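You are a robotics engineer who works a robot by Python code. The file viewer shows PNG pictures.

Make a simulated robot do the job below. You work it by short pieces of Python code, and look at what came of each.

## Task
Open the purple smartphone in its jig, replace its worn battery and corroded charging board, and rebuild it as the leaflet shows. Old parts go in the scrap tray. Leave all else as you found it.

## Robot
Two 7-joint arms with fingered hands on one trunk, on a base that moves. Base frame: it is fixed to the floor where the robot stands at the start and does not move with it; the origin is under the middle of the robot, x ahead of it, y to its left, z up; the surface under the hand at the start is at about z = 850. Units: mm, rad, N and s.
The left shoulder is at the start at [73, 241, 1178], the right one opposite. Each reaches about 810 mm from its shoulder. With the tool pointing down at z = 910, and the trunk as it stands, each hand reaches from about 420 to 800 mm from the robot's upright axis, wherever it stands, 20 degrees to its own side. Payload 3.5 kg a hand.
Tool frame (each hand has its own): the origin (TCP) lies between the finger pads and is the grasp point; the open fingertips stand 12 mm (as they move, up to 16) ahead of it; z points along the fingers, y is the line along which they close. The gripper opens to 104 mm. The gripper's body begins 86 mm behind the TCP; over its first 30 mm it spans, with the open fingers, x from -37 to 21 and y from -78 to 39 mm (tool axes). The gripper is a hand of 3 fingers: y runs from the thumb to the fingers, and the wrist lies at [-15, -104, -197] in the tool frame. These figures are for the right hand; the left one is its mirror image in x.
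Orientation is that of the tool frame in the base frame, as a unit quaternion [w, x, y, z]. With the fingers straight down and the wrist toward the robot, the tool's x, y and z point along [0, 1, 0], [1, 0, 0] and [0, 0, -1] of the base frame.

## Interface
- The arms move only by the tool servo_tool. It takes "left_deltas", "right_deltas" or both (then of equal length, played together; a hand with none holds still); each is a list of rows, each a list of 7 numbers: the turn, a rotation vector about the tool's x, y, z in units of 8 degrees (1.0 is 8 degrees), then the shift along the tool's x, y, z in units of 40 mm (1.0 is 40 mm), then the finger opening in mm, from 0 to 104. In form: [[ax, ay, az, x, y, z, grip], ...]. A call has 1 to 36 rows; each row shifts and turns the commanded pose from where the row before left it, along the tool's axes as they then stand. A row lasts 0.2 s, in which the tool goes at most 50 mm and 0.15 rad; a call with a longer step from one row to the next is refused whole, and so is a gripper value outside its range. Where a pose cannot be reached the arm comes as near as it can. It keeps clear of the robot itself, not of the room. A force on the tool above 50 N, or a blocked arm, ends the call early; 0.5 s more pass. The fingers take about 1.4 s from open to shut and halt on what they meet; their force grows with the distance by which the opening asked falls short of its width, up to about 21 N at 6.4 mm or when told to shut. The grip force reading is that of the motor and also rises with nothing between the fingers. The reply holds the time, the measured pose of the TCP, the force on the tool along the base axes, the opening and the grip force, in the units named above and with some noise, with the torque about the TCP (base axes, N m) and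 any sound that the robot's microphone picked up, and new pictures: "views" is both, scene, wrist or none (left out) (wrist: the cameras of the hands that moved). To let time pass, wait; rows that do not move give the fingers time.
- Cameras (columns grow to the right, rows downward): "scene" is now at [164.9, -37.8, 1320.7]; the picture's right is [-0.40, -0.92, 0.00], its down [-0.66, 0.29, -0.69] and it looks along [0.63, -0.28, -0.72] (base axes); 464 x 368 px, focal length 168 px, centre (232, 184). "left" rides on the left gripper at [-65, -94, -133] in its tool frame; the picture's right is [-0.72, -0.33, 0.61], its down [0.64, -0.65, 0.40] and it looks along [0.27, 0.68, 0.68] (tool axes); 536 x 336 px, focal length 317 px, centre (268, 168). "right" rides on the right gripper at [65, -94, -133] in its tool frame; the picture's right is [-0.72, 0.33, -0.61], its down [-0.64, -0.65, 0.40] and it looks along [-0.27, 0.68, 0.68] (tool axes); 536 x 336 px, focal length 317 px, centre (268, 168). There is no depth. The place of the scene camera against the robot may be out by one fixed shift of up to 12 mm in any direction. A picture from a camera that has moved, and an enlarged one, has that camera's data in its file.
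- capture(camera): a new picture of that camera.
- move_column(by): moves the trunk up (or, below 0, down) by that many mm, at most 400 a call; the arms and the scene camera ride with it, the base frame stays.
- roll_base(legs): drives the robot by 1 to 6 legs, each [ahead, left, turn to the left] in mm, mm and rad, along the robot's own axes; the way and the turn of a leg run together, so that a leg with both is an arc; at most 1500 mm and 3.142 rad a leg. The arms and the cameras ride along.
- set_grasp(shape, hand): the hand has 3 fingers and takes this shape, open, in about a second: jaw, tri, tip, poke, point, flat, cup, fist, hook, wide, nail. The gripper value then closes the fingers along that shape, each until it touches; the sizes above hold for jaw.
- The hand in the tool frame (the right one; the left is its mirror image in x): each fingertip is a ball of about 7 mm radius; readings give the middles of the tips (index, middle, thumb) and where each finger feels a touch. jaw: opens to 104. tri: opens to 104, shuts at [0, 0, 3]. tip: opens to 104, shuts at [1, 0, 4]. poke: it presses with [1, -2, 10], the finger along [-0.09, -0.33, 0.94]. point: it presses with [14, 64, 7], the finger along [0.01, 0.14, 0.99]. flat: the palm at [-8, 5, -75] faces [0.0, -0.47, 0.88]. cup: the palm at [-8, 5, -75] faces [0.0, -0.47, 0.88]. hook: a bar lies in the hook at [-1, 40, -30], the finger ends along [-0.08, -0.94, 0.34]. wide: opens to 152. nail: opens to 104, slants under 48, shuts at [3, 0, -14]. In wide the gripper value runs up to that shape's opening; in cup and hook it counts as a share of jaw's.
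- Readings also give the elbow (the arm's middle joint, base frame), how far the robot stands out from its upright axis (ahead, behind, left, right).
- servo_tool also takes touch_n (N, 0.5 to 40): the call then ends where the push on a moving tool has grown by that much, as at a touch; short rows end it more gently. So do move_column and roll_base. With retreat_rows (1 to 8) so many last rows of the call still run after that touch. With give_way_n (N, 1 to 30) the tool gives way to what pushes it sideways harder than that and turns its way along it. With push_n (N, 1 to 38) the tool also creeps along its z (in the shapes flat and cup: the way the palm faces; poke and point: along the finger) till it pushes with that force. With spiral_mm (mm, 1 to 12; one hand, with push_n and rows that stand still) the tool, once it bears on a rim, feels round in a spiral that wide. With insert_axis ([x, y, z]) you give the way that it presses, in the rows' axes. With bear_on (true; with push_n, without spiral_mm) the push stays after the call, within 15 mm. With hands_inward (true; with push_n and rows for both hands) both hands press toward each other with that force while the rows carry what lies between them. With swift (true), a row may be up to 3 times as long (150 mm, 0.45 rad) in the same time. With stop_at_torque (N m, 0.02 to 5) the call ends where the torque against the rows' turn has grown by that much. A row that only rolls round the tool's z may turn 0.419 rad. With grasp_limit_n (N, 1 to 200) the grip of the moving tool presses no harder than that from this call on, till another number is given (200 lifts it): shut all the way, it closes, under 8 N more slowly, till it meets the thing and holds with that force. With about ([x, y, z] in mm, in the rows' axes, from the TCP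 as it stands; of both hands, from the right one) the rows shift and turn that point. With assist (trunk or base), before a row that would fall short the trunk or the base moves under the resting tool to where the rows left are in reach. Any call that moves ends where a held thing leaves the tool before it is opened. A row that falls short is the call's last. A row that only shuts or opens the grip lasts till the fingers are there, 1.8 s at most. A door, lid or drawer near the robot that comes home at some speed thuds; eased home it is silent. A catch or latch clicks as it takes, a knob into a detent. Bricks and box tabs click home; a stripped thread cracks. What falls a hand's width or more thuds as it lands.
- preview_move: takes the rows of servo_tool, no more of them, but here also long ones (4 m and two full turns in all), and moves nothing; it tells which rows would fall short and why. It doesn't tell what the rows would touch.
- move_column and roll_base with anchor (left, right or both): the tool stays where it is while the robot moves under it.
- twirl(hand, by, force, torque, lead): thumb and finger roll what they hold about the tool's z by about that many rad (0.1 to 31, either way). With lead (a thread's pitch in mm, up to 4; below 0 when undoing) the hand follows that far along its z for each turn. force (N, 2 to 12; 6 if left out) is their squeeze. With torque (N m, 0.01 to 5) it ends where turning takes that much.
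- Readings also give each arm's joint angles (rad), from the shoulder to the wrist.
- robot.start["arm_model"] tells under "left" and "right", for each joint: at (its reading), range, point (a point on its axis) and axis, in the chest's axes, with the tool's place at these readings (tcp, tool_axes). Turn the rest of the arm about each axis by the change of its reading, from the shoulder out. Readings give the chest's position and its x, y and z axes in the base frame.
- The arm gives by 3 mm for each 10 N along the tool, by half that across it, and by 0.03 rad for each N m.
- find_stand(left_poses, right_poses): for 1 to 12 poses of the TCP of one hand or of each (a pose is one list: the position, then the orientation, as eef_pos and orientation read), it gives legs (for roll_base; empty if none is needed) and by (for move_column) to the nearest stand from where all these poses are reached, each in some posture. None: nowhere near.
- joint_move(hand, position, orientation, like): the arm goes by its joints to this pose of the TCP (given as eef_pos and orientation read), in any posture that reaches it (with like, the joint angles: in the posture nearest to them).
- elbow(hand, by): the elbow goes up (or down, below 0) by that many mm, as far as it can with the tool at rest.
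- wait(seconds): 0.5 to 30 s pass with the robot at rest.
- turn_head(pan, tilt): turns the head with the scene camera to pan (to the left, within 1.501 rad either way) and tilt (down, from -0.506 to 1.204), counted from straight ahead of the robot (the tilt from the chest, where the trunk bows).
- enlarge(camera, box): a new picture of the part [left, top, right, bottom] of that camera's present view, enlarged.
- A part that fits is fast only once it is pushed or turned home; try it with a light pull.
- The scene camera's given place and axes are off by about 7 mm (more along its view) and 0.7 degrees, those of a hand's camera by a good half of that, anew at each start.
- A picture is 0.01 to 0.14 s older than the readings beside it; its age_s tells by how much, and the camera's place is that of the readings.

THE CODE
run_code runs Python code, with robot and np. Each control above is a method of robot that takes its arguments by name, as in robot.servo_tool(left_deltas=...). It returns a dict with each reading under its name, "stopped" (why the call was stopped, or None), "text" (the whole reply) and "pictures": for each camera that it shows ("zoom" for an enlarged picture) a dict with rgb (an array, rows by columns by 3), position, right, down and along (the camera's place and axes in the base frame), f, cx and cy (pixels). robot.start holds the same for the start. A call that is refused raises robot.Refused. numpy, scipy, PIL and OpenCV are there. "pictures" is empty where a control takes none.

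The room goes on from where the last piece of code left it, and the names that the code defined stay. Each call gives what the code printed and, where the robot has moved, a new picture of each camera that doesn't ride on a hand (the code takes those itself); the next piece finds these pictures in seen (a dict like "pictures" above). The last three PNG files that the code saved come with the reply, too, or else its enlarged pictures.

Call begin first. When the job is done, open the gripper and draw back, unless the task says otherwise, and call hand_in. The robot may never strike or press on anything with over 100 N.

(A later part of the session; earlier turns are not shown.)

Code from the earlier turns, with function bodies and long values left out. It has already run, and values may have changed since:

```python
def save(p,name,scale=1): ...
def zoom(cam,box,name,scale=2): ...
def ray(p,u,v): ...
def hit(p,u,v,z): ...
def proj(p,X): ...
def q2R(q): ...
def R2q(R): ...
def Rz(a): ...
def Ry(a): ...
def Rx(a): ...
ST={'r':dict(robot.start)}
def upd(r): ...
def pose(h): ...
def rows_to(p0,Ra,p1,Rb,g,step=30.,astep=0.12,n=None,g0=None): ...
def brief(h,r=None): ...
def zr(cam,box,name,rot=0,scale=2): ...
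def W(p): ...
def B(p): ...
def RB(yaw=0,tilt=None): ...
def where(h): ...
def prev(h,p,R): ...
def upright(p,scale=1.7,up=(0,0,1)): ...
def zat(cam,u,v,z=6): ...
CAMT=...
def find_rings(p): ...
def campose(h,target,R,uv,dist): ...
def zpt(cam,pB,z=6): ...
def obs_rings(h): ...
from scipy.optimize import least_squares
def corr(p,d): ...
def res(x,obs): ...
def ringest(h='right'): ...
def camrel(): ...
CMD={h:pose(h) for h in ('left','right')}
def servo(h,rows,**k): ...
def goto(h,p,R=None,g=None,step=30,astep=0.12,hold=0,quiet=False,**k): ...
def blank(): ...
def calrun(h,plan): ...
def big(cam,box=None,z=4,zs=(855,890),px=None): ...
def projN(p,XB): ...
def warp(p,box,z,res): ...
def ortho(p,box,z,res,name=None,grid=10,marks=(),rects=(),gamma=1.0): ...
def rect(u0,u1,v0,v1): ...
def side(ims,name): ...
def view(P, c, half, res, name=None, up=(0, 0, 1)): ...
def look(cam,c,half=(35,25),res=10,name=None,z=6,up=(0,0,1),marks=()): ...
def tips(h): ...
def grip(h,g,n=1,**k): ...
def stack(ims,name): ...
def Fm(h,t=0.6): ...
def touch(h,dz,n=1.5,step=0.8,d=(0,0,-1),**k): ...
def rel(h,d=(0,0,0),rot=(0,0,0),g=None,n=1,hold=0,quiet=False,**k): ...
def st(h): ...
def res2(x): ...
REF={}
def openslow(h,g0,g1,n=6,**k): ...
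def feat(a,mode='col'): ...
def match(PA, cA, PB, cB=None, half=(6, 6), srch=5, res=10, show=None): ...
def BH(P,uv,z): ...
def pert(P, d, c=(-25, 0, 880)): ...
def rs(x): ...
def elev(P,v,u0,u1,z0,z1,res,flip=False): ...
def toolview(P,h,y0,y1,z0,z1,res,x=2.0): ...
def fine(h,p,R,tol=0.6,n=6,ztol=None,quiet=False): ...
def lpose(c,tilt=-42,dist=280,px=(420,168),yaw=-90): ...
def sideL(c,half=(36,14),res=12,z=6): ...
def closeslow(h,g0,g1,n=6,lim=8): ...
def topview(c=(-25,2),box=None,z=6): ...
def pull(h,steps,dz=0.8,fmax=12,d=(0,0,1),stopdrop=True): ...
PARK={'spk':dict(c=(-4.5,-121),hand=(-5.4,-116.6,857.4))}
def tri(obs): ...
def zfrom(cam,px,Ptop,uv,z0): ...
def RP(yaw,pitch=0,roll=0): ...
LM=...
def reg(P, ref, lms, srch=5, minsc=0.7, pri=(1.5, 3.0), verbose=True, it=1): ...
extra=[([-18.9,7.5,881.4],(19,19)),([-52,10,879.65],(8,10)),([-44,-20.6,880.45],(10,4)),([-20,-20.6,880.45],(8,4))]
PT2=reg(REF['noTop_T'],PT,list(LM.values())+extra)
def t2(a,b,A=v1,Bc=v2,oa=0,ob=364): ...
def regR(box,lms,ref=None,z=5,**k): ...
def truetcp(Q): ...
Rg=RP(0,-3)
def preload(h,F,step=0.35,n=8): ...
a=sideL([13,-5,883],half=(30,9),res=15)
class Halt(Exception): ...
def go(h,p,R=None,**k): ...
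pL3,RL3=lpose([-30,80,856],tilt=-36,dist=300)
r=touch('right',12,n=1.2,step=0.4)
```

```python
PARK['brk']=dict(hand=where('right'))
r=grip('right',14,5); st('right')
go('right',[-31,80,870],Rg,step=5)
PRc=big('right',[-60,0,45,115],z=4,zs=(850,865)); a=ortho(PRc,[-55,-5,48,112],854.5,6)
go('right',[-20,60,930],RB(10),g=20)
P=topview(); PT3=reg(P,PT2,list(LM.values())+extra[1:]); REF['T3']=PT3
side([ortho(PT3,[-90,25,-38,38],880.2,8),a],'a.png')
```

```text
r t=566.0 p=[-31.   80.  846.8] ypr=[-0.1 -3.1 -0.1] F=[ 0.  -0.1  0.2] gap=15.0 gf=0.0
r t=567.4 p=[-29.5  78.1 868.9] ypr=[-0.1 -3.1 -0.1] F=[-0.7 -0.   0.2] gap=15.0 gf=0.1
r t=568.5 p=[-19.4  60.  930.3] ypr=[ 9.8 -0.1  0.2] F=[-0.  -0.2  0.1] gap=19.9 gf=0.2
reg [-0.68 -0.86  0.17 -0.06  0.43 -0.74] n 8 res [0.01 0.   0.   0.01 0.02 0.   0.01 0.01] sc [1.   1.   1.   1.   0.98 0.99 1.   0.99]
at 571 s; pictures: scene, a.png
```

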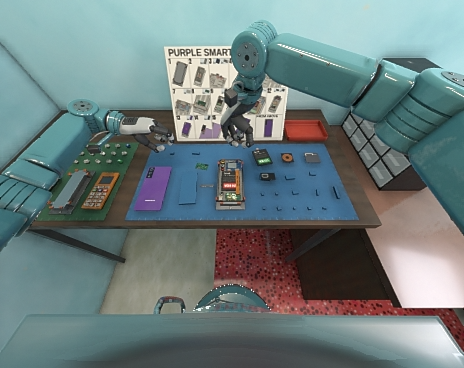

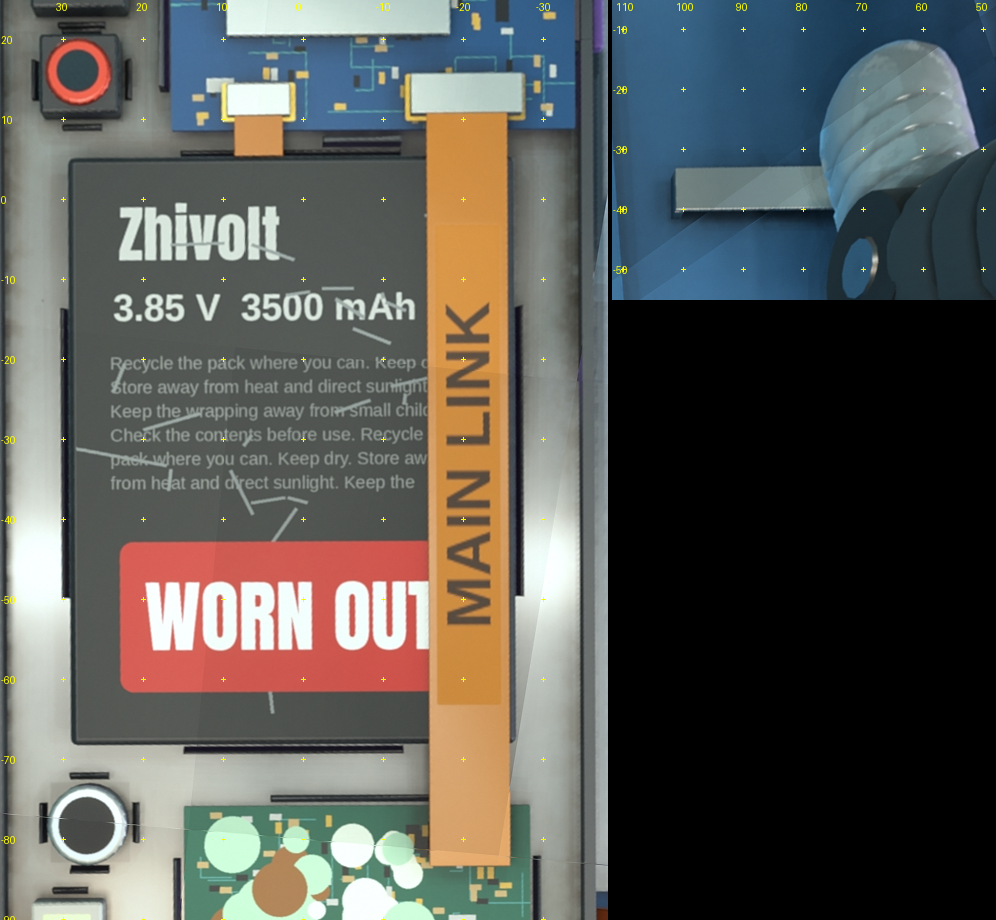

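```python
for yaw,tilt,dist in ((-10,-35,280),(-20,-40,280),(-30,-42,280),(-35,-42,300)):
    p,R=lpose([-33,-20,881],tilt=tilt,dist=dist,yaw=yaw); print(yaw,p.round(),B(W(p)+R@CAMT['left'][0]).round(),end=' ')
    p0,Ra=pose('left'); print(robot.preview_move(left_deltas=rows_to(p0,Ra,W(p),R,20,45,0.14))['text'].split('\nleft fingertips')[0][:260])
Rg=RP(90,-4)
go('right',[-33,-19,915],Rg,g=24); grip('right',13,3)
print(ST['r']['right_joint angles'],ST['r']['right_fingertips'])
```

```text
-10 [-113.   79.  952.] [-275.   42. 1007.] left hand would fall short: row 9, 10, 11 (row 9: joint 4 at its end (1 is at the shoulder); short by 16.0 mm and 0.105 rad; the last pose is in reach with the trunk moved by 50.0 mm; with assist the robot looks for a place from which the rows are in reach)
-20 [-100.   94.  943.] [-270.   87.  985.] left hand would fall short: row 8, 9 (row 8: joint 4 at its end (1 is at the shoulder); short by 7.0 mm and 0.035 rad; the last pose is in reach with the trunk moved by 50.0 mm; with assist the robot looks for a place from which the rows are in reach)
-30 [-81. 105. 940.] [-251.  128.  976.] every row is in reach
-35 [-85. 120. 946.] [-252.  158.  982.] every row is in reach
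r t=572.9 p=[-31.9 -19.5 914.6] ypr=[90.  -4.2 -0.1] F=[-0.5  1.1 -0.5] gap=24.3 gf=0.1
[1.328, 0.518, -1.272, 1.67, 1.602, -1.066, -0.562] [[3.6, 14.0, -14.0], [-8.9, -4.2, -46.8], [2.9, -14.3, -15.3]]
at 574 s; pictures: scene
```

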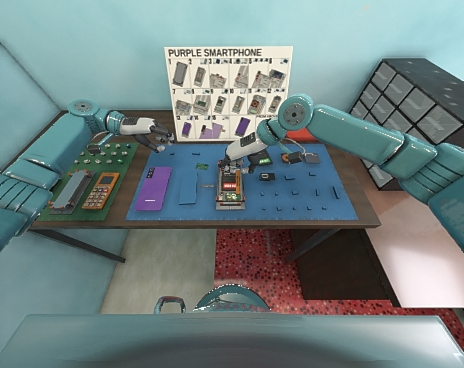

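```python
pLf,RLf=lpose([-33,-20,881],tilt=-42,dist=285,yaw=-28)
go('left',[-30,170,970],RB(-50,None)); go('left',pLf,RLf)
go('right',[-31,-18.5,886],Rg,step=8)
fine('right',[-31,-18.5,879],Rg,tol=0.6,n=3)
LM3=list(LM.values())+[([-52,10,879.65],(8,10)),([-88,0,875.8],(9,12))]
Q=regR([-105,60,-35,45],LM3,ref=PT3,minsc=0.6); print(truetcp(Q))
a=look('left',[-33,-20,883],(32,14),13); REF['flex']=dict(R=Q,L=a.info['P'])
stack([a,ortho(Q,[-95,25,-35,40],880.45,5)],'a.png')
```

```text
l t=576.4 p=[-29.8 169.4 969.5] ypr=[-50.3  -0.    0.1] F=[-0.   0.4  0.4] gap=19.5 gf=0.0
l t=578.0 p=[-72.5 125.1 949. ] ypr=[-35.4 -29.8   1.9] F=[-0.  -0.5 -0.1] gap=19.5 gf=0.1 left hand out of reach, approached as far as the arm can: row 6 (row 6: joint 4 at its end (1 is at the shoulder); short by 14.0 mm and 0.122 rad)
r t=579.1 p=[-32.  -19.  885.7] ypr=[89.9 -4.2  0. ] F=[ 0.5 -0.4 -0.3] gap=13.6 gf=0.0
r t=581.8 p=[-30.5 -18.4 878.7] ypr=[89.9 -4.2  0. ] F=[-0.  -0.5 -0.2] gap=13.6 gf=0.0
reg [  3.32   7.41 -11.    -0.04  -1.06 -49.01] n 3 res [0.6  0.07 3.75] sc [0.84 0.98 0.98]
(array([-28.04, -10.7 , 867.7 ]), array([87.05, -4.18, -0.02]))
at 582 s; pictures: scene, a.png
```

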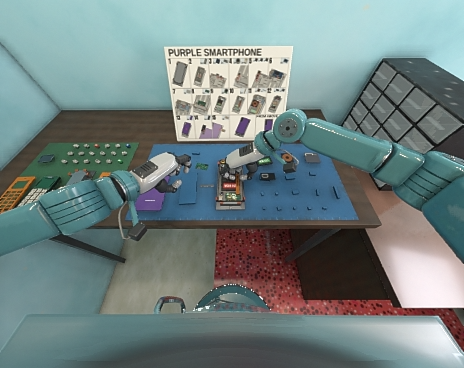

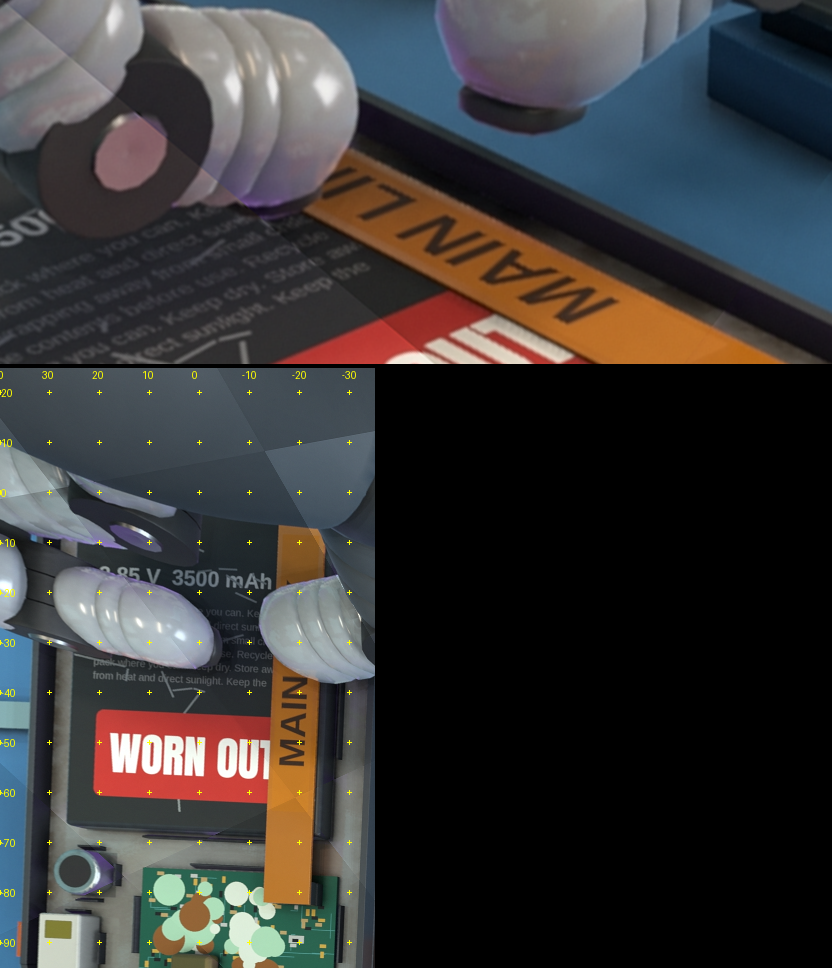

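```python
def reg(P,ref,lms,srch=5,minsc=0.6,pri=(1.5,3.0),verbose=True,tol=1.0):
    obs=[]
    for L in lms:
        c,hf=L[:2]; rf=L[2] if len(L)>2 else ref
        q,sc=match(rf,c,P,half=hf,srch=srch)
        if sc>minsc and np.abs((q-c)[:2]).max()<srch-0.3: obs.append((np.array(c,float),projN(P,q),sc,(q-c)[:2]))
    if not obs: print('no landmarks'); return dict(P)
    D=np.array([o[3] for o in obs]); sc=np.array([o[2] for o in obs])
    sup=[(sc*(np.linalg.norm(D-d,axis=1)<tol)).sum() for d in D]; d0=D[int(np.argmax(sup))]
    obs=[o for o in obs if np.linalg.norm(o[3]-d0)<tol*1.5]
    def f(x):
        Q=pert(P,x); o=[]
        for c,uv,sc,_ in obs: o+=list((projN(Q,c)-uv)*np.linalg.norm(W(c)-P['position'])/P['f']/0.12)
        return np.r_[o,x[:3]/pri[0],x[3:]/pri[1]]
    s=least_squares(f,np.zeros(6)); Q=pert(P,s.x)
    if verbose: print('reg',s.x.round(2),'n',len(obs),'/',len(D),'res',(np.hypot(*(s.fun[:-6].reshape(-1,2).T))*0.12).round(2),'sc',np.round([o[2] for o in obs],2))
    return Q
LM3=list(LM.values())+[([-52,10,879.65],(8,10)),([-52,-6,879.65],(8,8)),([-86,3,875.8],(7,8)),([-92,-12,875.8],(8,9))]
Q=regR([-105,60,-35,45],LM3,ref=PT3); print(truetcp(Q)); REF['flex']['R']=Q
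a.save('a.png')
```

```text
reg [-0.08 -1.43 -0.91 -0.09 -0.17  0.49] n 4 / 4 res [0.01 0.02 0.02 0.01] sc [0.98 0.98 0.98 0.98]
(array([-30.53, -19.84, 877.79]), array([89.88, -4.18,  0.03]))
at 582 s; pictures: a.png
```

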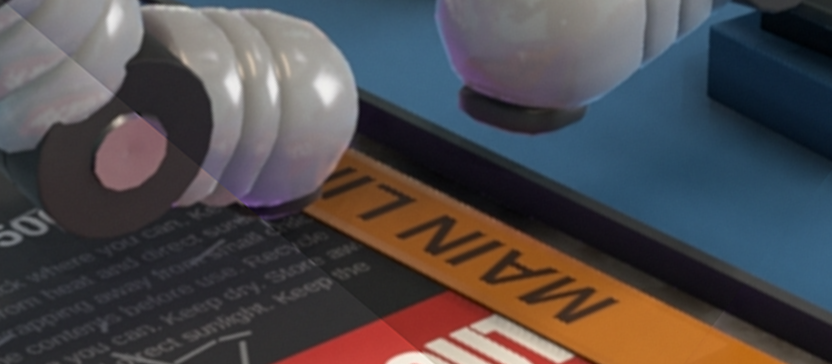

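```python
r=touch('right',9,n=1.3,step=0.4); preload('right',1.3); print(ST['r']['right_fingertips'])
a=look('left',[-33,-20,882],(24,10),16)
a.save('a.png')
```

```text
r t=586.6 p=[-30.1 -17.2 871.9] ypr=[89.9 -4.2  0. ] F=[ 0.7 -0.6 -0.5] gap=13.4 gf=0.1 right_touch: [[7.7, 9.1, -6.4], -, -] TOUCHED
r t=587.1 p=[-30.3 -17.2 872.4] ypr=[90.  -4.1  0. ] F=[-0.2 -0.5  1.5] gap=13.1 gf=0.2 right_touch: [[7.0, 9.0, -6.6], -, -]
[[3.6, 14.0, -14.0], [-8.9, -4.2, -46.8], [2.9, -14.3, -15.3]]
at 587 s; pictures: scene, a.png
```

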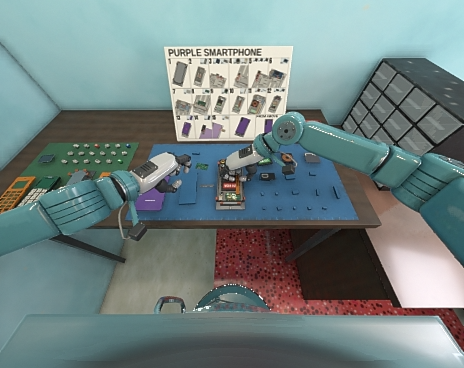

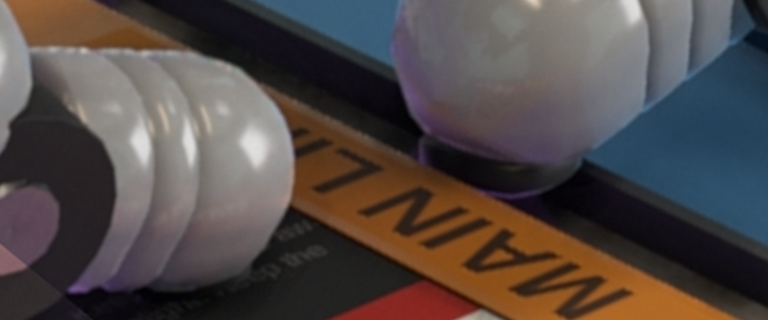

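```python
rel('right',(0,-0.7,0.2),rot=(-1.5,0,0),hold=2); preload('right',1.2)
r=grip('right',0,6,grasp_limit_n=4); st('right'); print(r['right_fingertips'])
a=look('left',[-33,-20,882],(24,10),16)
PRc=big('right',[-90,0,-35,10],z=5,zs=(872,890))
stack([a,view(PRc,[-33,-20,882],(24,12),16)],'a.png')
```

```text
r t=587.9 p=[-30.5 -18.  872.2] ypr=[89.9 -2.5  0.1] F=[0.  0.5 2.1] gap=13.4 gf=0.1 right_touch: [[7.5, 10.0, -6.5], -, -]
r t=588.4 p=[-30.5 -17.9 872.1] ypr=[89.9 -2.4 -0. ] F=[0.1 1.2 2.8] gap=13.3 gf=0.0 right_touch: [[7.4, 9.7, -5.4], -, -]
r t=590.2 p=[-30.8 -17.9 871.9] ypr=[90.  -2.4 -0. ] F=[0.2 1.3 2.3] gap=5.6 gf=4.1 right_touch: [[3.6, 3.6, -8.0], -, [-1.0, -6.1, -8.4]]
[[4.1, 7.9, -13.5], [-9.4, -3.1, -55.0], [3.3, -12.6, -15.7]]
at 590 s; pictures: scene, a.png
```

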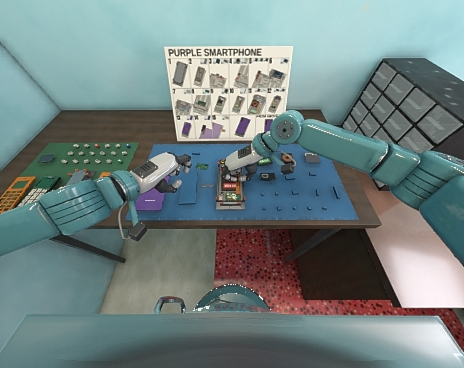

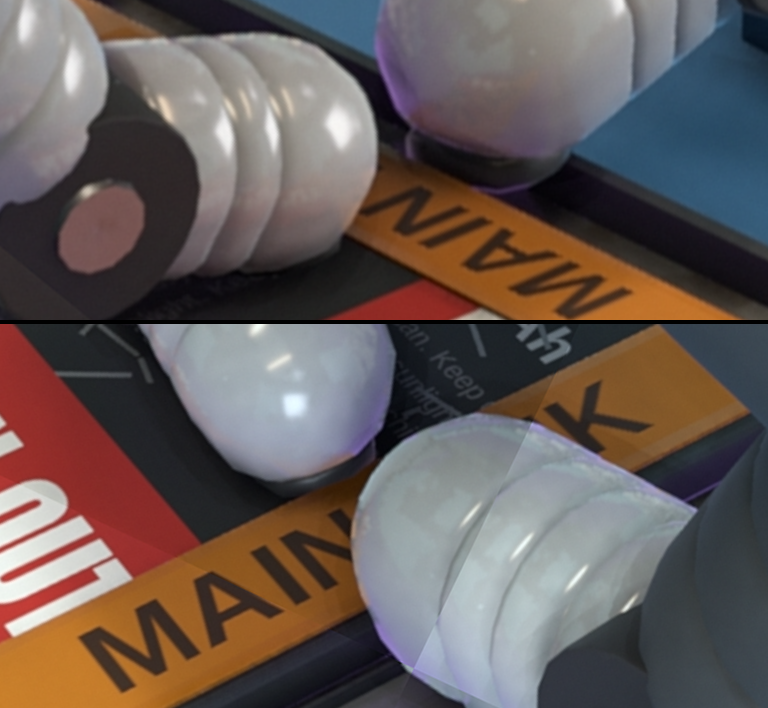

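```python
r=rel('right',(0,0.3,0),hold=2,grasp_limit_n=8)
if 'pop' not in r['text']: r=pull('right',10,dz=0.5,fmax=6)
a=look('left',[-33,-20,882],(45,18),10)
PRc=big('right',[-90,0,-35,10],z=5,zs=(872,890))
stack([a,view(PRc,[-43,-20,882],(36,20),11)],'a.png')
```

```text
r t=590.9 p=[-30.7 -18.  872. ] ypr=[90.  -2.4 -0. ] F=[-0.5  1.8  2.6] gap=5.1 gf=5.1 right_touch: [[4.7, 4.1, -6.3], -, [-1.1, -6.0, -7.7]]
r t=591.7 p=[-30.8 -18.  872.2] ypr=[90.  -2.4 -0. ] F=[-0.3  1.2  1.1] gap=5.1 gf=4.4 right_touch: [[4.8, 4.4, -6.5], -, [-0.6, -5.8, -8.6]]
       [4.4, 8.3, -13.8] [2.5, -11.5, -14.8]
r t=592.5 p=[-31.  -19.9 872.2] ypr=[90.  -2.4  0.1] F=[ 0.1 -0.2 -0.3] gap=0.0 gf=7.9 heard: pop stopped in row 2 (right hand): the held thing left the tool; the commanded pose is now the measured one
       [4.7, 2.6, -15.8] [3.8, -8.1, -17.4]
at 592 s; pictures: scene, a.png
```

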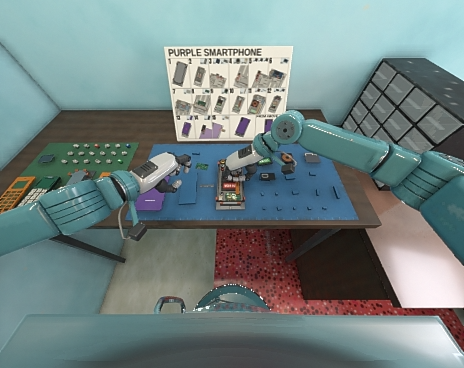

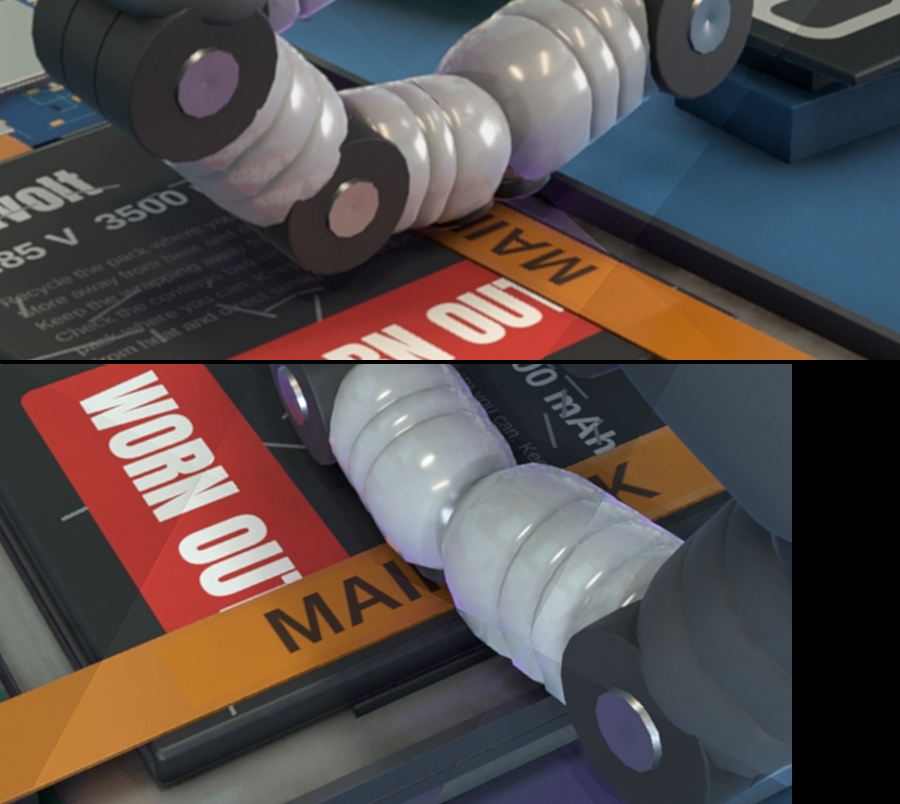

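```python
CMD['right']=pose('right')
rel('right',(0,0,6),n=4); 
a=look('left',[-33,-20,882],(55,22),8)
rel('right',(0,0,30),n=3,g=20)
go('left',[-60,190,980],RB(-45))
P=topview(); P4=reg(P,PT3,LM3)
side([ortho(P4,[-90,25,-38,10],880.2,7),a],'a.png')
```

```text
r t=593.6 p=[-31.3 -18.8 878.7] ypr=[90.  -2.3  0.1] F=[ 0.3 -0.1  0. ] gap=0.0 gf=8.0
r t=594.6 p=[-32.3 -18.7 908.8] ypr=[90.  -2.3 -0.1] F=[ 0.2 -0.2  0.3] gap=20.0 gf=0.2
l t=596.1 p=[-60.6 190.7 980.4] ypr=[-45.2  -0.1  -0.1] F=[-1.1  0.4  0.1] gap=19.5 gf=0.2
reg [ 0.43 -0.56 -0.13 -0.08  0.   -1.07] n 9 / 9 res [0.   0.   0.   0.01 0.02 0.   0.   0.01 0.01] sc [0.99 1.   1.   0.99 0.95 0.99 0.99 0.99 1.  ]
at 599 s; pictures: scene, a.png
```

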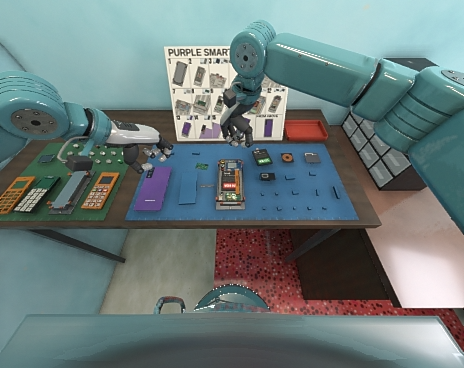

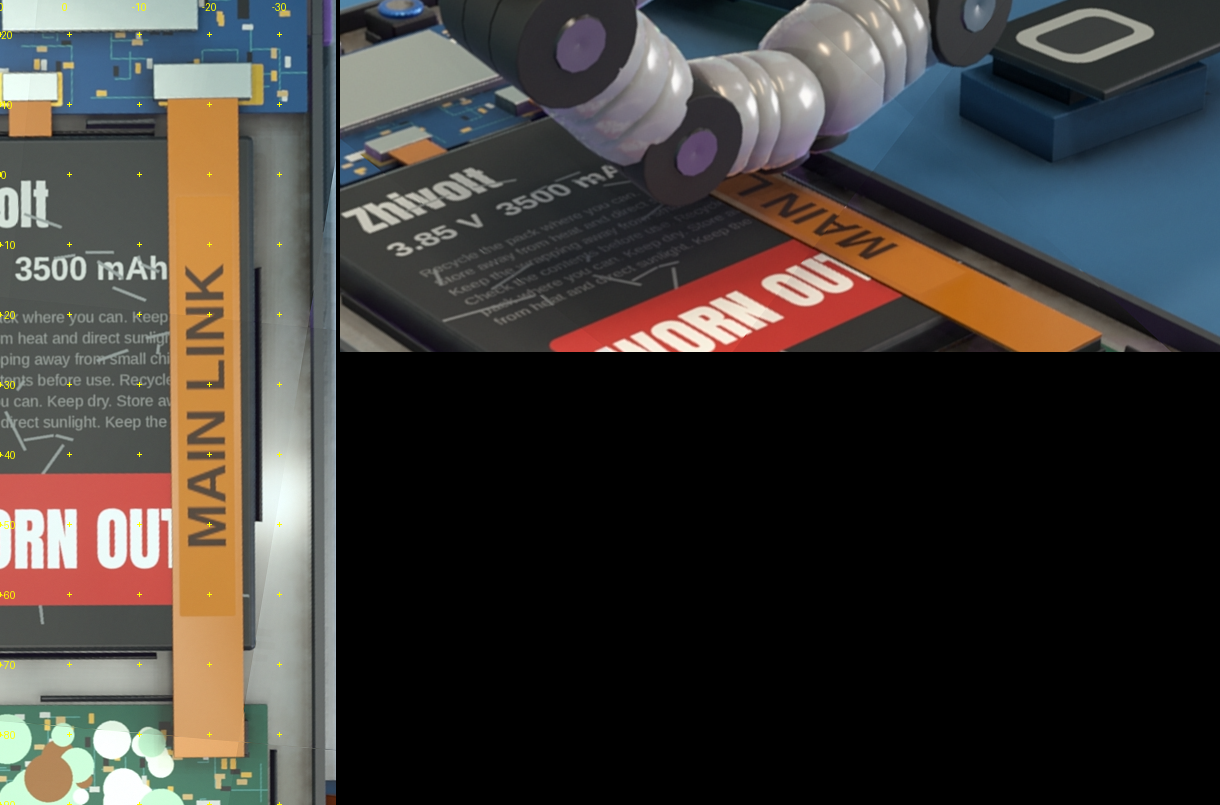

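```python
Rg=RP(90,-2.5)
go('right',[-71.3,-17.8,915],Rg,g=24); grip('right',13,3)
pLf,RLf=lpose([-55,-20,881],tilt=-44,dist=290,yaw=-55); print(pLf)
go('left',pLf,RLf)
go('right',[-71.3,-17.8,886],Rg,step=8)
fine('right',[-71.3,-17.8,877],Rg,tol=0.6,n=3)
LM4=[LM['mot'],LM['jack'],([-86,3,875.8],(7,8)),([-92,-12,875.8],(8,9)),([-52,10,879.65],(8,10))]
Q=regR([-105,-40,-35,45],LM4,ref=PT3); print(truetcp(Q))
a=look('left',[-74,-20,881],(28,12),14)
stack([a,view(Q,[-76,-20,880],(28,14),14)],'a.png')
```

```text
r t=600.8 p=[-70.  -17.8 914.4] ypr=[89.9 -2.7  0. ] F=[-0.   0.1 -0.7] gap=24.5 gf=0.0
[-51.84 123.2  939.  ]
l t=604.1 p=[-51.6 122.3 937.8] ypr=[-55.3 -44.    0.2] F=[1.  0.8 0.2] gap=19.5 gf=0.0
r t=605.3 p=[-72.  -16.4 886.4] ypr=[89.9 -2.7  0. ] F=[-0.3 -0.  -0.3] gap=13.5 gf=0.1
r t=606.4 p=[-70.9 -17.6 876.7] ypr=[89.9 -2.7  0. ] F=[ 0.1  0.2 -0.1] gap=13.5 gf=0.0
reg [ 0.89 -0.99 -1.77 -1.66 -1.02  3.04] n 3 / 3 res [0.17 0.14 0.05] sc [0.66 0.99 0.97]
(array([-69.99, -18.7 , 874.91]), array([90.05, -2.58, -0.05]))
at 606 s; pictures: scene, a.png
```

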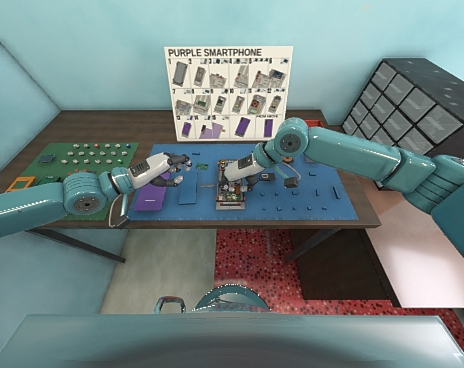

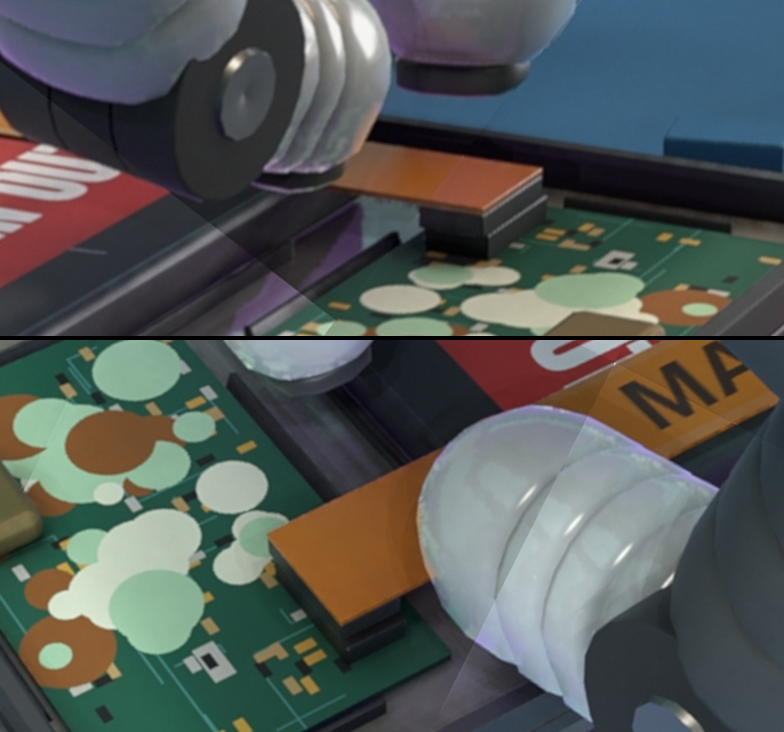

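```python
rel('right',(-0.7,0,-1),hold=2)
r=touch('right',4.8,n=1.0,step=0.4); print(Fm('right'),where('right')[0],ST['r'].get('right_touch'))
a=look('left',[-74,-20,881],(28,10),14)
Q=regR([-105,-40,-35,45],LM4,ref=PT3); print(truetcp(Q))
stack([a,view(Q,[-76,-20,880],(28,14),14)],'a.png')
```

```text
r t=607.1 p=[-71.6 -16.9 877.1] ypr=[89.9 -2.7  0. ] F=[ 0.1 -0.2  0.1] gap=13.5 gf=0.2
r t=610.3 p=[-70.8 -17.1 871.4] ypr=[89.9 -2.7  0. ] F=[-0.4  0.9  0. ] gap=13.4 gf=0.0 TOUCHED
[ 0.03 -0.12  0.03] [-70.74 -16.96 871.4 ] None
reg [ 1.12  0.06 -2.15 -2.15 -1.08  2.32] n 3 / 3 res [0.18 0.14 0.04] sc [0.67 0.98 0.97]
(array([-69.56, -17.03, 869.24]), array([90.01, -2.55, -0.06]))
at 611 s; pictures: scene, a.png
```

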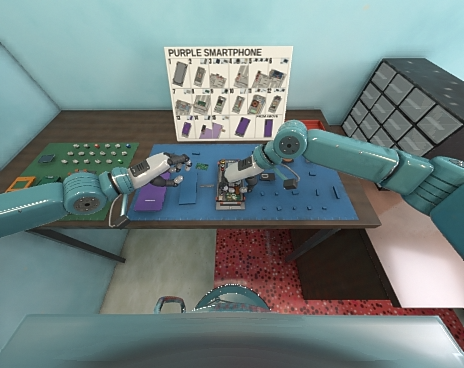

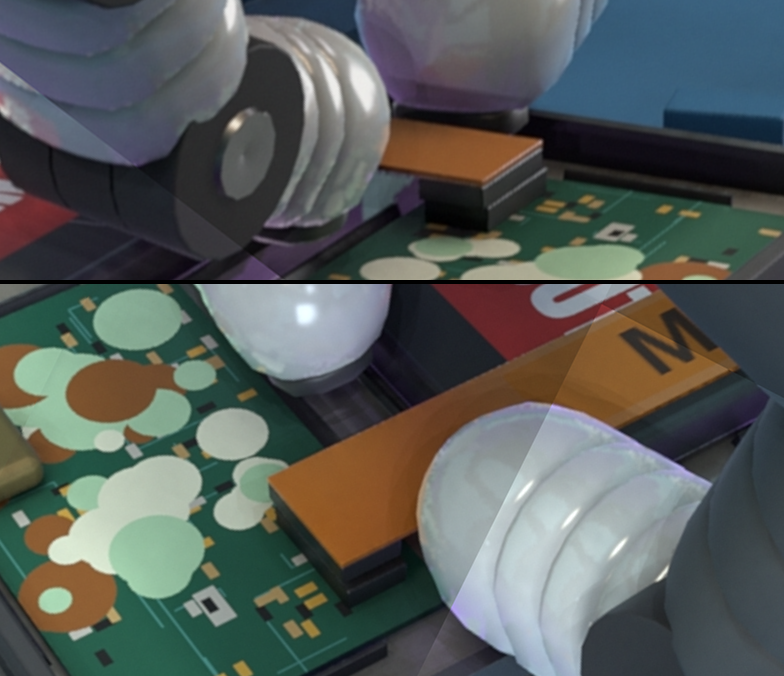

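```python
r=grip('right',0,6,grasp_limit_n=4); st('right'); print(r['right_fingertips'])
a=look('left',[-74,-20,881],(28,10),14)
stack([a,look('left',[-30,-20,881],(55,16),8)],'a.png')
```

```text
r t=612.9 p=[-70.8 -14.1 872.3] ypr=[89.9 -2.7  0. ] F=[-0.   1.   0.3] gap=2.0 gf=4.0 right_touch: [[3.0, 3.4, -7.6], -, [6.7, -6.1, -8.1]] heard: snap
[[2.7, 7.5, -13.0], [-8.8, -4.3, -54.7], [1.5, -10.9, -14.5]]
at 613 s; pictures: scene, a.png
```

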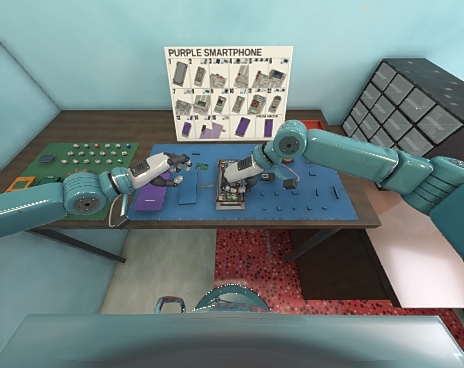

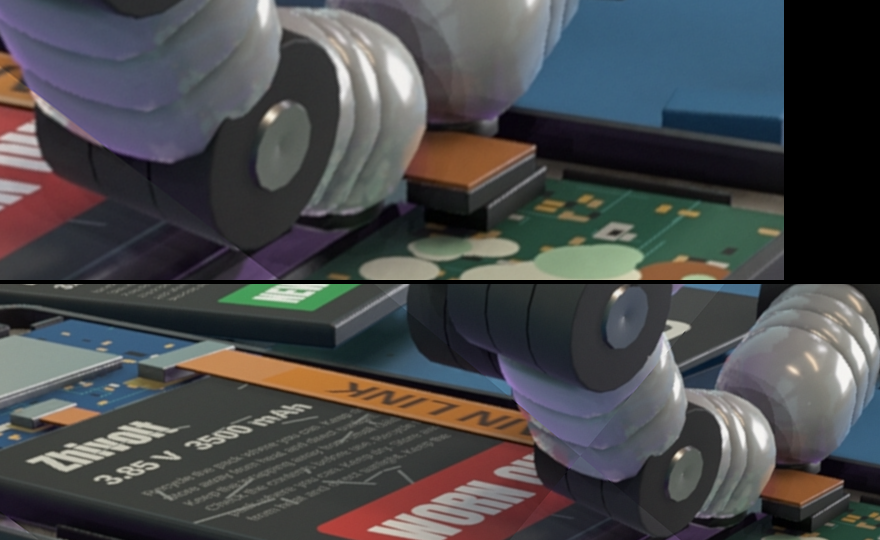

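```python
print([l for l in r['text'].split('\n') if 'heard' in l or 'stop' in l], {k:v for k,v in r.items() if k in ('heard','sound')})
upd(robot.wait(seconds=0.6)); st('right')
a=look('left',[12,-18,880],(22,9),18)
b=look('scene',[-30,-15,880],(60,50),5)
Q=big('right',[-105,-40,-35,45],z=5,zs=(872,890))
stack([a,view(Q,[-76,-18,880],(28,14),14),b],'a.png')
```

```text
['heard: snap'] {'heard': 'snap'}
r t=613.5 p=[-70.8 -14.1 872.3] ypr=[89.9 -2.7  0. ] F=[0.4 3.1 0.2] gap=2.0 gf=4.1 right_touch: [[2.6, 3.3, -8.0], -, [5.9, -6.2, -8.4]]
at 614 s; pictures: scene, a.png
```

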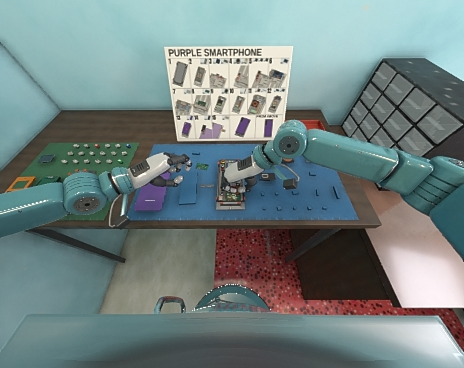

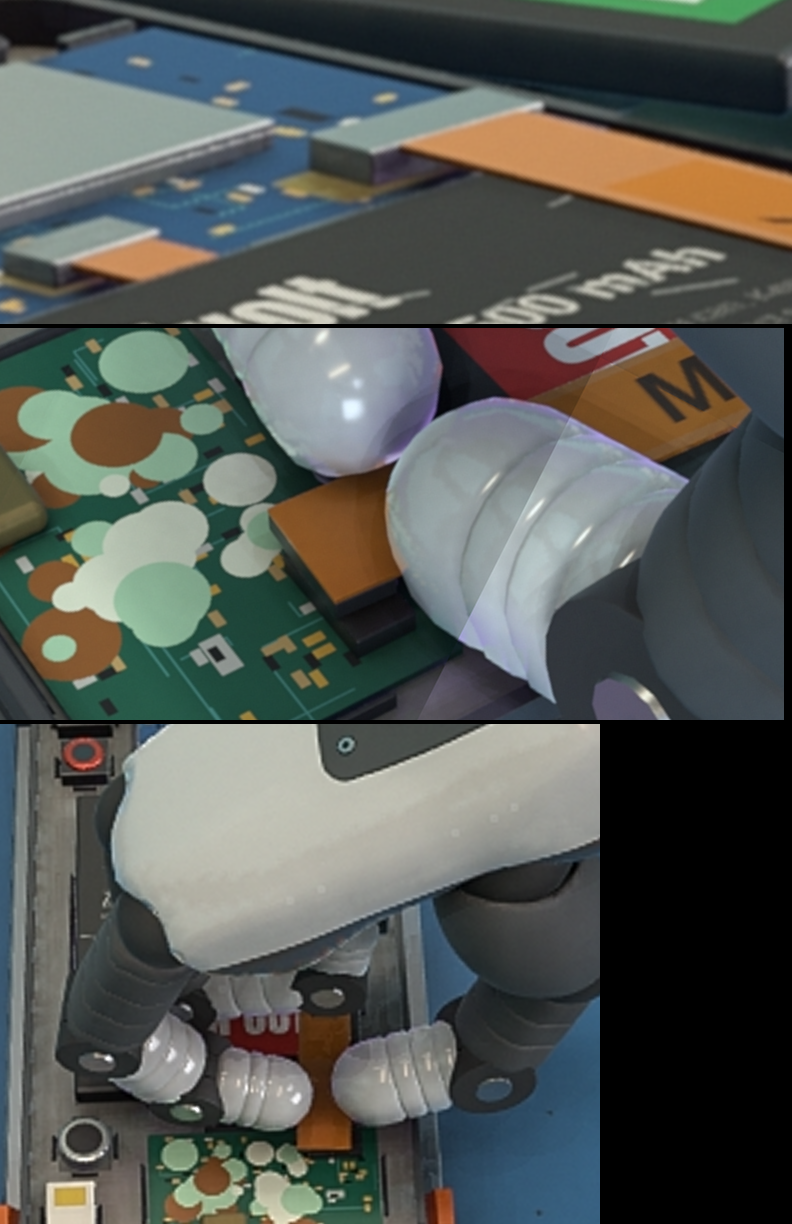

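```python
print(B(CMD['right'][0]))
a0=look('left',[-74,-18,881],(24,9),16)
rel('right',(0,1.5,0),hold=3)
a1=look('left',[-74,-18,881],(24,9),16)
rel('right',(0,1.0,0),hold=3)
a2=look('left',[-74,-18,881],(24,9),16)
stack([a0,a1,a2],'a.png')
```

```text
[-70.8  -17.09 871.4 ]
r t=614.4 p=[-70.8 -13.9 872.3] ypr=[89.7 -2.7  0. ] F=[2.4 1.2 0. ] gap=2.1 gf=4.3 right_touch: [[3.1, 3.2, -7.7], -, [5.2, -7.0, -8.4]]
r t=615.3 p=[-70.7 -14.6 872. ] ypr=[89.7 -2.5 -0. ] F=[ 2.5 -0.2  0.3] gap=1.8 gf=4.3 right_touch: [[2.8, 3.2, -7.6], -, [4.6, -7.6, -7.9]]
at 615 s; pictures: scene, a.png
```

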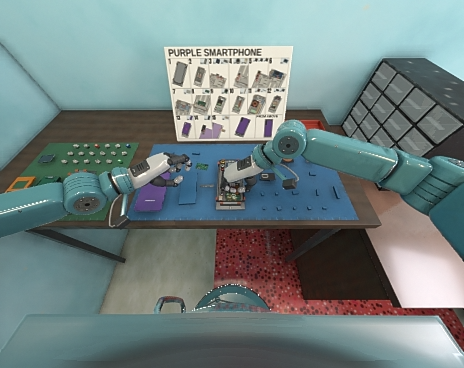

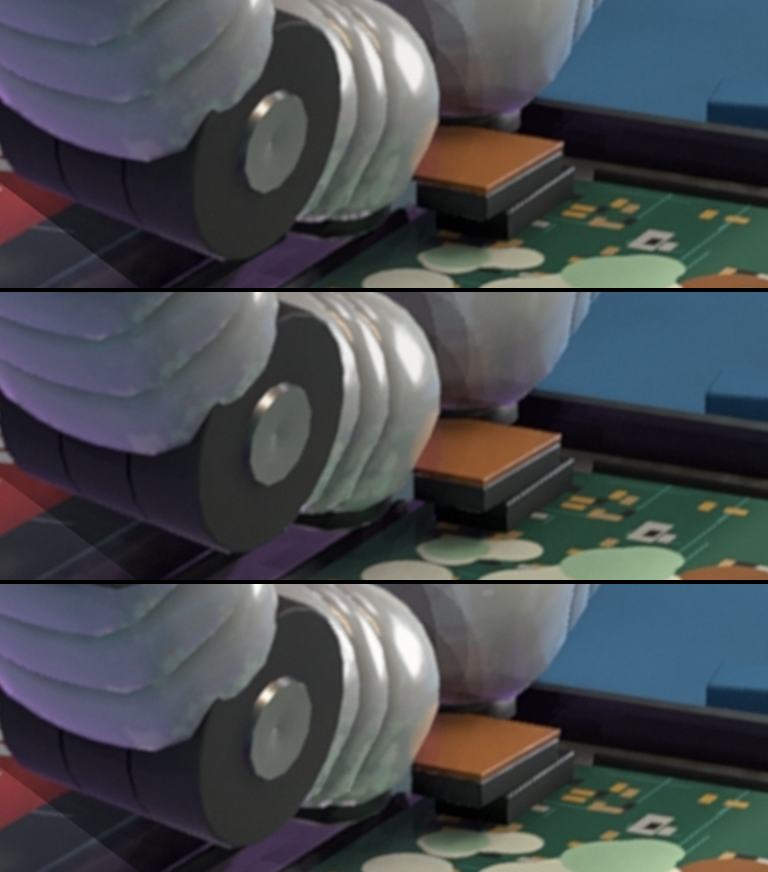

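```python
rel('right',(0.5,0,0),hold=2)
r=pull('right',10,dz=0.5,fmax=6)
a=look('left',[-74,-18,882],(24,9),16)
stack([a,look('left',[-30,-20,882],(55,16),8)],'a.png')
```

```text
r t=616.0 p=[-70.6 -14.1 872. ] ypr=[89.6 -2.6 -0. ] F=[ 0.5 -1.5  0.7] gap=1.8 gf=3.8 right_touch: [[1.9, 2.4, -8.7], -, [4.1, -6.6, -8.4]]
r t=616.7 p=[-70.5 -14.2 872.1] ypr=[89.6 -2.6 -0. ] F=[ 0.3 -1.1 -0.2] gap=1.7 gf=3.7 right_touch: [[1.4, 2.5, -7.4], -, [4.1, -7.1, -8.5]]
       [4.3, 6.9, -12.8] [3.3, -11.0, -15.3]
r t=617.4 p=[-70.6 -14.4 872.3] ypr=[89.8 -2.6 -0. ] F=[ 0.1 -0.3 -1.9] gap=2.0 gf=4.2 right_touch: [[2.0, 1.6, -6.7], -, [5.2, -7.1, -8.9]]
       [4.3, 6.9, -12.8] [3.3, -11.0, -15.3]
r t=618.1 p=[-70.5 -14.3 872.3] ypr=[89.6 -2.6 -0. ] F=[-0.8 -0.3 -1.5] gap=2.0 gf=4.2 right_touch: [[2.1, 2.1, -7.0], -, [5.5, -7.5, -8.1]]
       [4.3, 6.9, -12.8] [3.3, -11.0, -15.3]
r t=618.8 p=[-70.6 -14.4 872.4] ypr=[89.6 -2.6 -0. ] F=[-0.1  0.3 -2.6] gap=1.7 gf=3.4 right_touch: [[0.9, 2.0, -7.6], -, [4.4, -6.4, -7.7]]
       [4.3, 6.9, -12.8] [3.3, -11.0, -15.3]
r t=619.5 p=[-70.5 -14.  873.4] ypr=[89.8 -2.6 -0. ] F=[-0.5  0.  -5.5] gap=0.9 gf=3.5 right_touch: [[1.1, 3.0, -7.3], -, [6.6, -6.5, -8.4]]
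       [4.3, 6.9, -12.8] [3.3, -11.0, -15.3]
r t=620.2 p=[-70.5 -14.  873.4] ypr=[89.6 -2.6 -0. ] F=[-0.5  0.6 -5.1] gap=0.9 gf=3.7 right_touch: [[0.8, 2.0, -6.7], -, [6.1, -7.4, -7.4]]
       [4.3, 6.9, -12.8] [3.3, -11.0, -15.3]
r t=620.9 p=[-70.5 -14.  873.4] ypr=[89.8 -2.6 -0. ] F=[-0.9  0.2 -5.7] gap=0.8 gf=3.8 right_touch: [[1.8, 2.5, -6.2], -, [5.9, -7.5, -7.9]]
       [4.3, 6.9, -12.8] [3.3, -11.0, -15.3]
r t=621.6 p=[-70.1 -14.7 876. ] ypr=[89.8 -2.6 -0. ] F=[0.5 0.1 0. ] gap=1.7 gf=4.0 right_touch: [[1.7, 1.5, -7.9], -, [4.8, -7.6, -8.1]] heard: pop
       [4.3, 6.9, -12.8] [2.1, -11.0, -15.3]
at 622 s; pictures: scene, a.png
```

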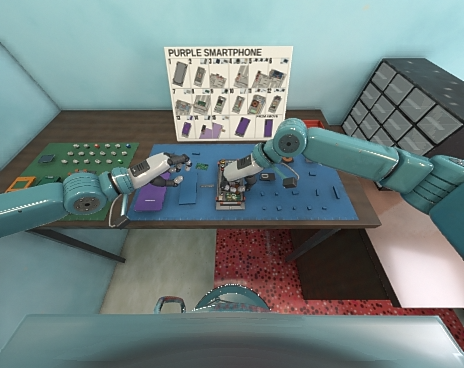

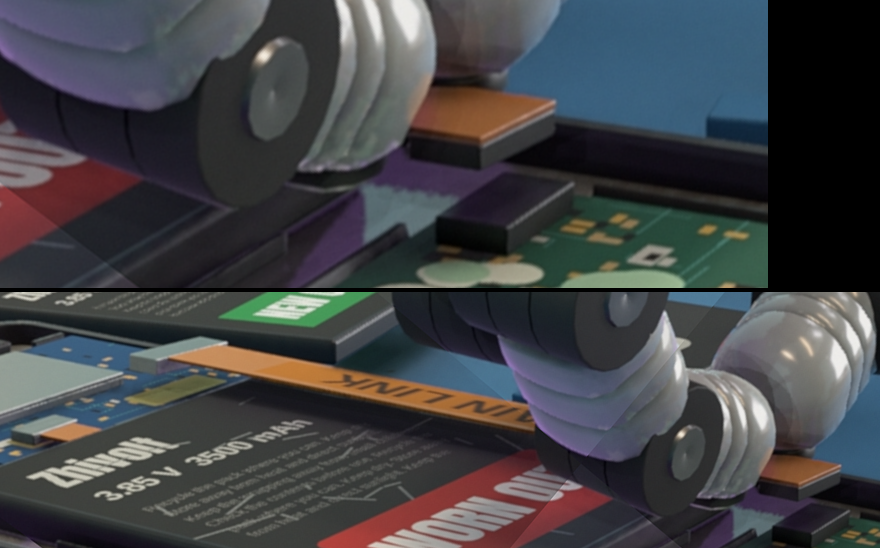

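```python
go('right',[-70.5,-15,905],Rg,step=6)
pL3,RL3=lpose([-60,138,862],tilt=-38,dist=300,yaw=-75); print(pL3)
go('left',pL3+[0,0,15],RL3); go('left',pL3,RL3)
prev('right',[-84,139,853],Rg)
go('right',[-84,139,905],Rg,step=14)
go('right',[-84,139,862],Rg,step=8,hold=1)
a=look('left',[-50,138,865],(60,18),7.5); a.save('a.png')
```

```text
r t=623.1 p=[-70.  -14.9 905.3] ypr=[90.  -2.3 -0.1] F=[ 0.5  0.4 -0.1] gap=1.7 gf=3.5 right_touch: [[2.0, 1.7, -7.4], -, [4.6, -7.7, -7.8]]
[ -8.03 274.01 935.78]
l t=625.0 p=[ -8.1 275.1 950.7] ypr=[-75.1 -37.7   0.1] F=[0.1 1.1 1. ] gap=19.5 gf=0.0 right_touch: [[2.3, 2.0, -8.3], -, [4.5, -8.1, -8.2]]
l t=625.6 p=[ -9.6 274.  935.3] ypr=[-75.1 -37.8   0.2] F=[-0.4  0.2 -0.3] gap=19.5 gf=0.0 right_touch: [[2.1, 2.3, -7.8], -, [4.6, -7.2, -8.0]]
every row is in reach
right fingertips at the last pose, as now bent (base frame): [[619.0, -48.0, 866.0], [627.0, -64.0, 908.0], [615.0, -66.0, 868.0]]
r t=628.4 p=[-85.2 139.  902.8] ypr=[90.  -2.2 -0.1] F=[ 0.2  0.2 -0.2] gap=1.7 gf=4.2 right_touch: [[1.5, 2.5, -7.6], -, [4.0, -8.6, -7.9]]
r t=630.0 p=[-83.9 138.8 861.2] ypr=[90.  -2.3 -0.1] F=[-0.3 -0.6 -0.2] gap=1.7 gf=4.3 right_touch: [[2.8, 1.5, -8.6], -, [3.8, -7.6, -8.3]]
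at 630 s; pictures: scene, a.png
```

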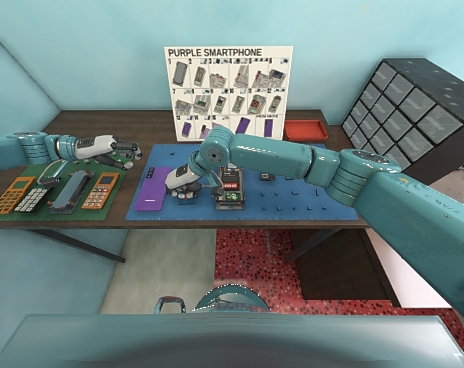

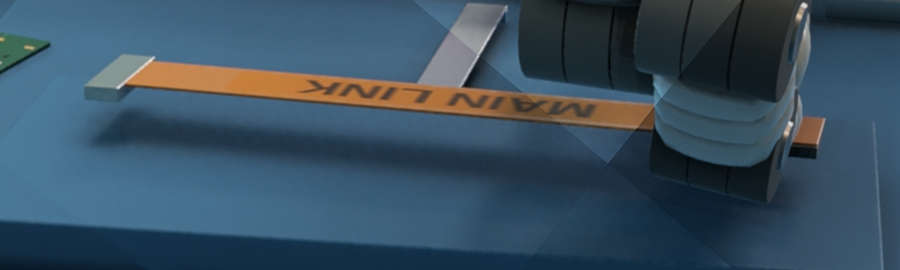

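```python
r=touch('right',12,n=1.3,step=0.4); print(Fm('right'),where('right')[0],ST['r'].get('right_touch'))
a=look('left',[-50,138,863],(60,14),7.5)
PARK['flex']=dict(hand=where('right'))
r=grip('right',16,5); st('right')
go('right',[-84,139,880],Rg,step=5)
b=look('left',[-50,138,863],(60,14),7.5)
go('right',[-70,100,930],Rg)
stack([a,b],'a.png')
```

```text
r t=634.9 p=[-84.  139.2 854.6] ypr=[90.  -2.3 -0.1] F=[ 0.2 -0.6  0.6] gap=1.7 gf=3.9 right_touch: [[2.1, 2.5, -8.0], -, [5.3, -8.0, -8.4]] TOUCHED
[-0.22  0.06  0.22] [-84.01 139.17 854.6 ] [[1.6, 2.3, -8.1], None, [5.3, -8.6, -7.2]]
r t=637.2 p=[-84.  139.2 854.5] ypr=[90.  -2.3 -0.1] F=[0.3 0.1 0. ] gap=16.7 gf=0.0
r t=638.7 p=[-84.8 138.5 879.6] ypr=[90.  -2.3 -0.1] F=[-0.5 -0.4 -0.1] gap=16.7 gf=0.1
r t=639.8 p=[-69.7  99.7 929. ] ypr=[90.  -2.4 -0.2] F=[0.4 0.  0. ] gap=16.7 gf=0.0
at 640 s; pictures: scene, a.png
```

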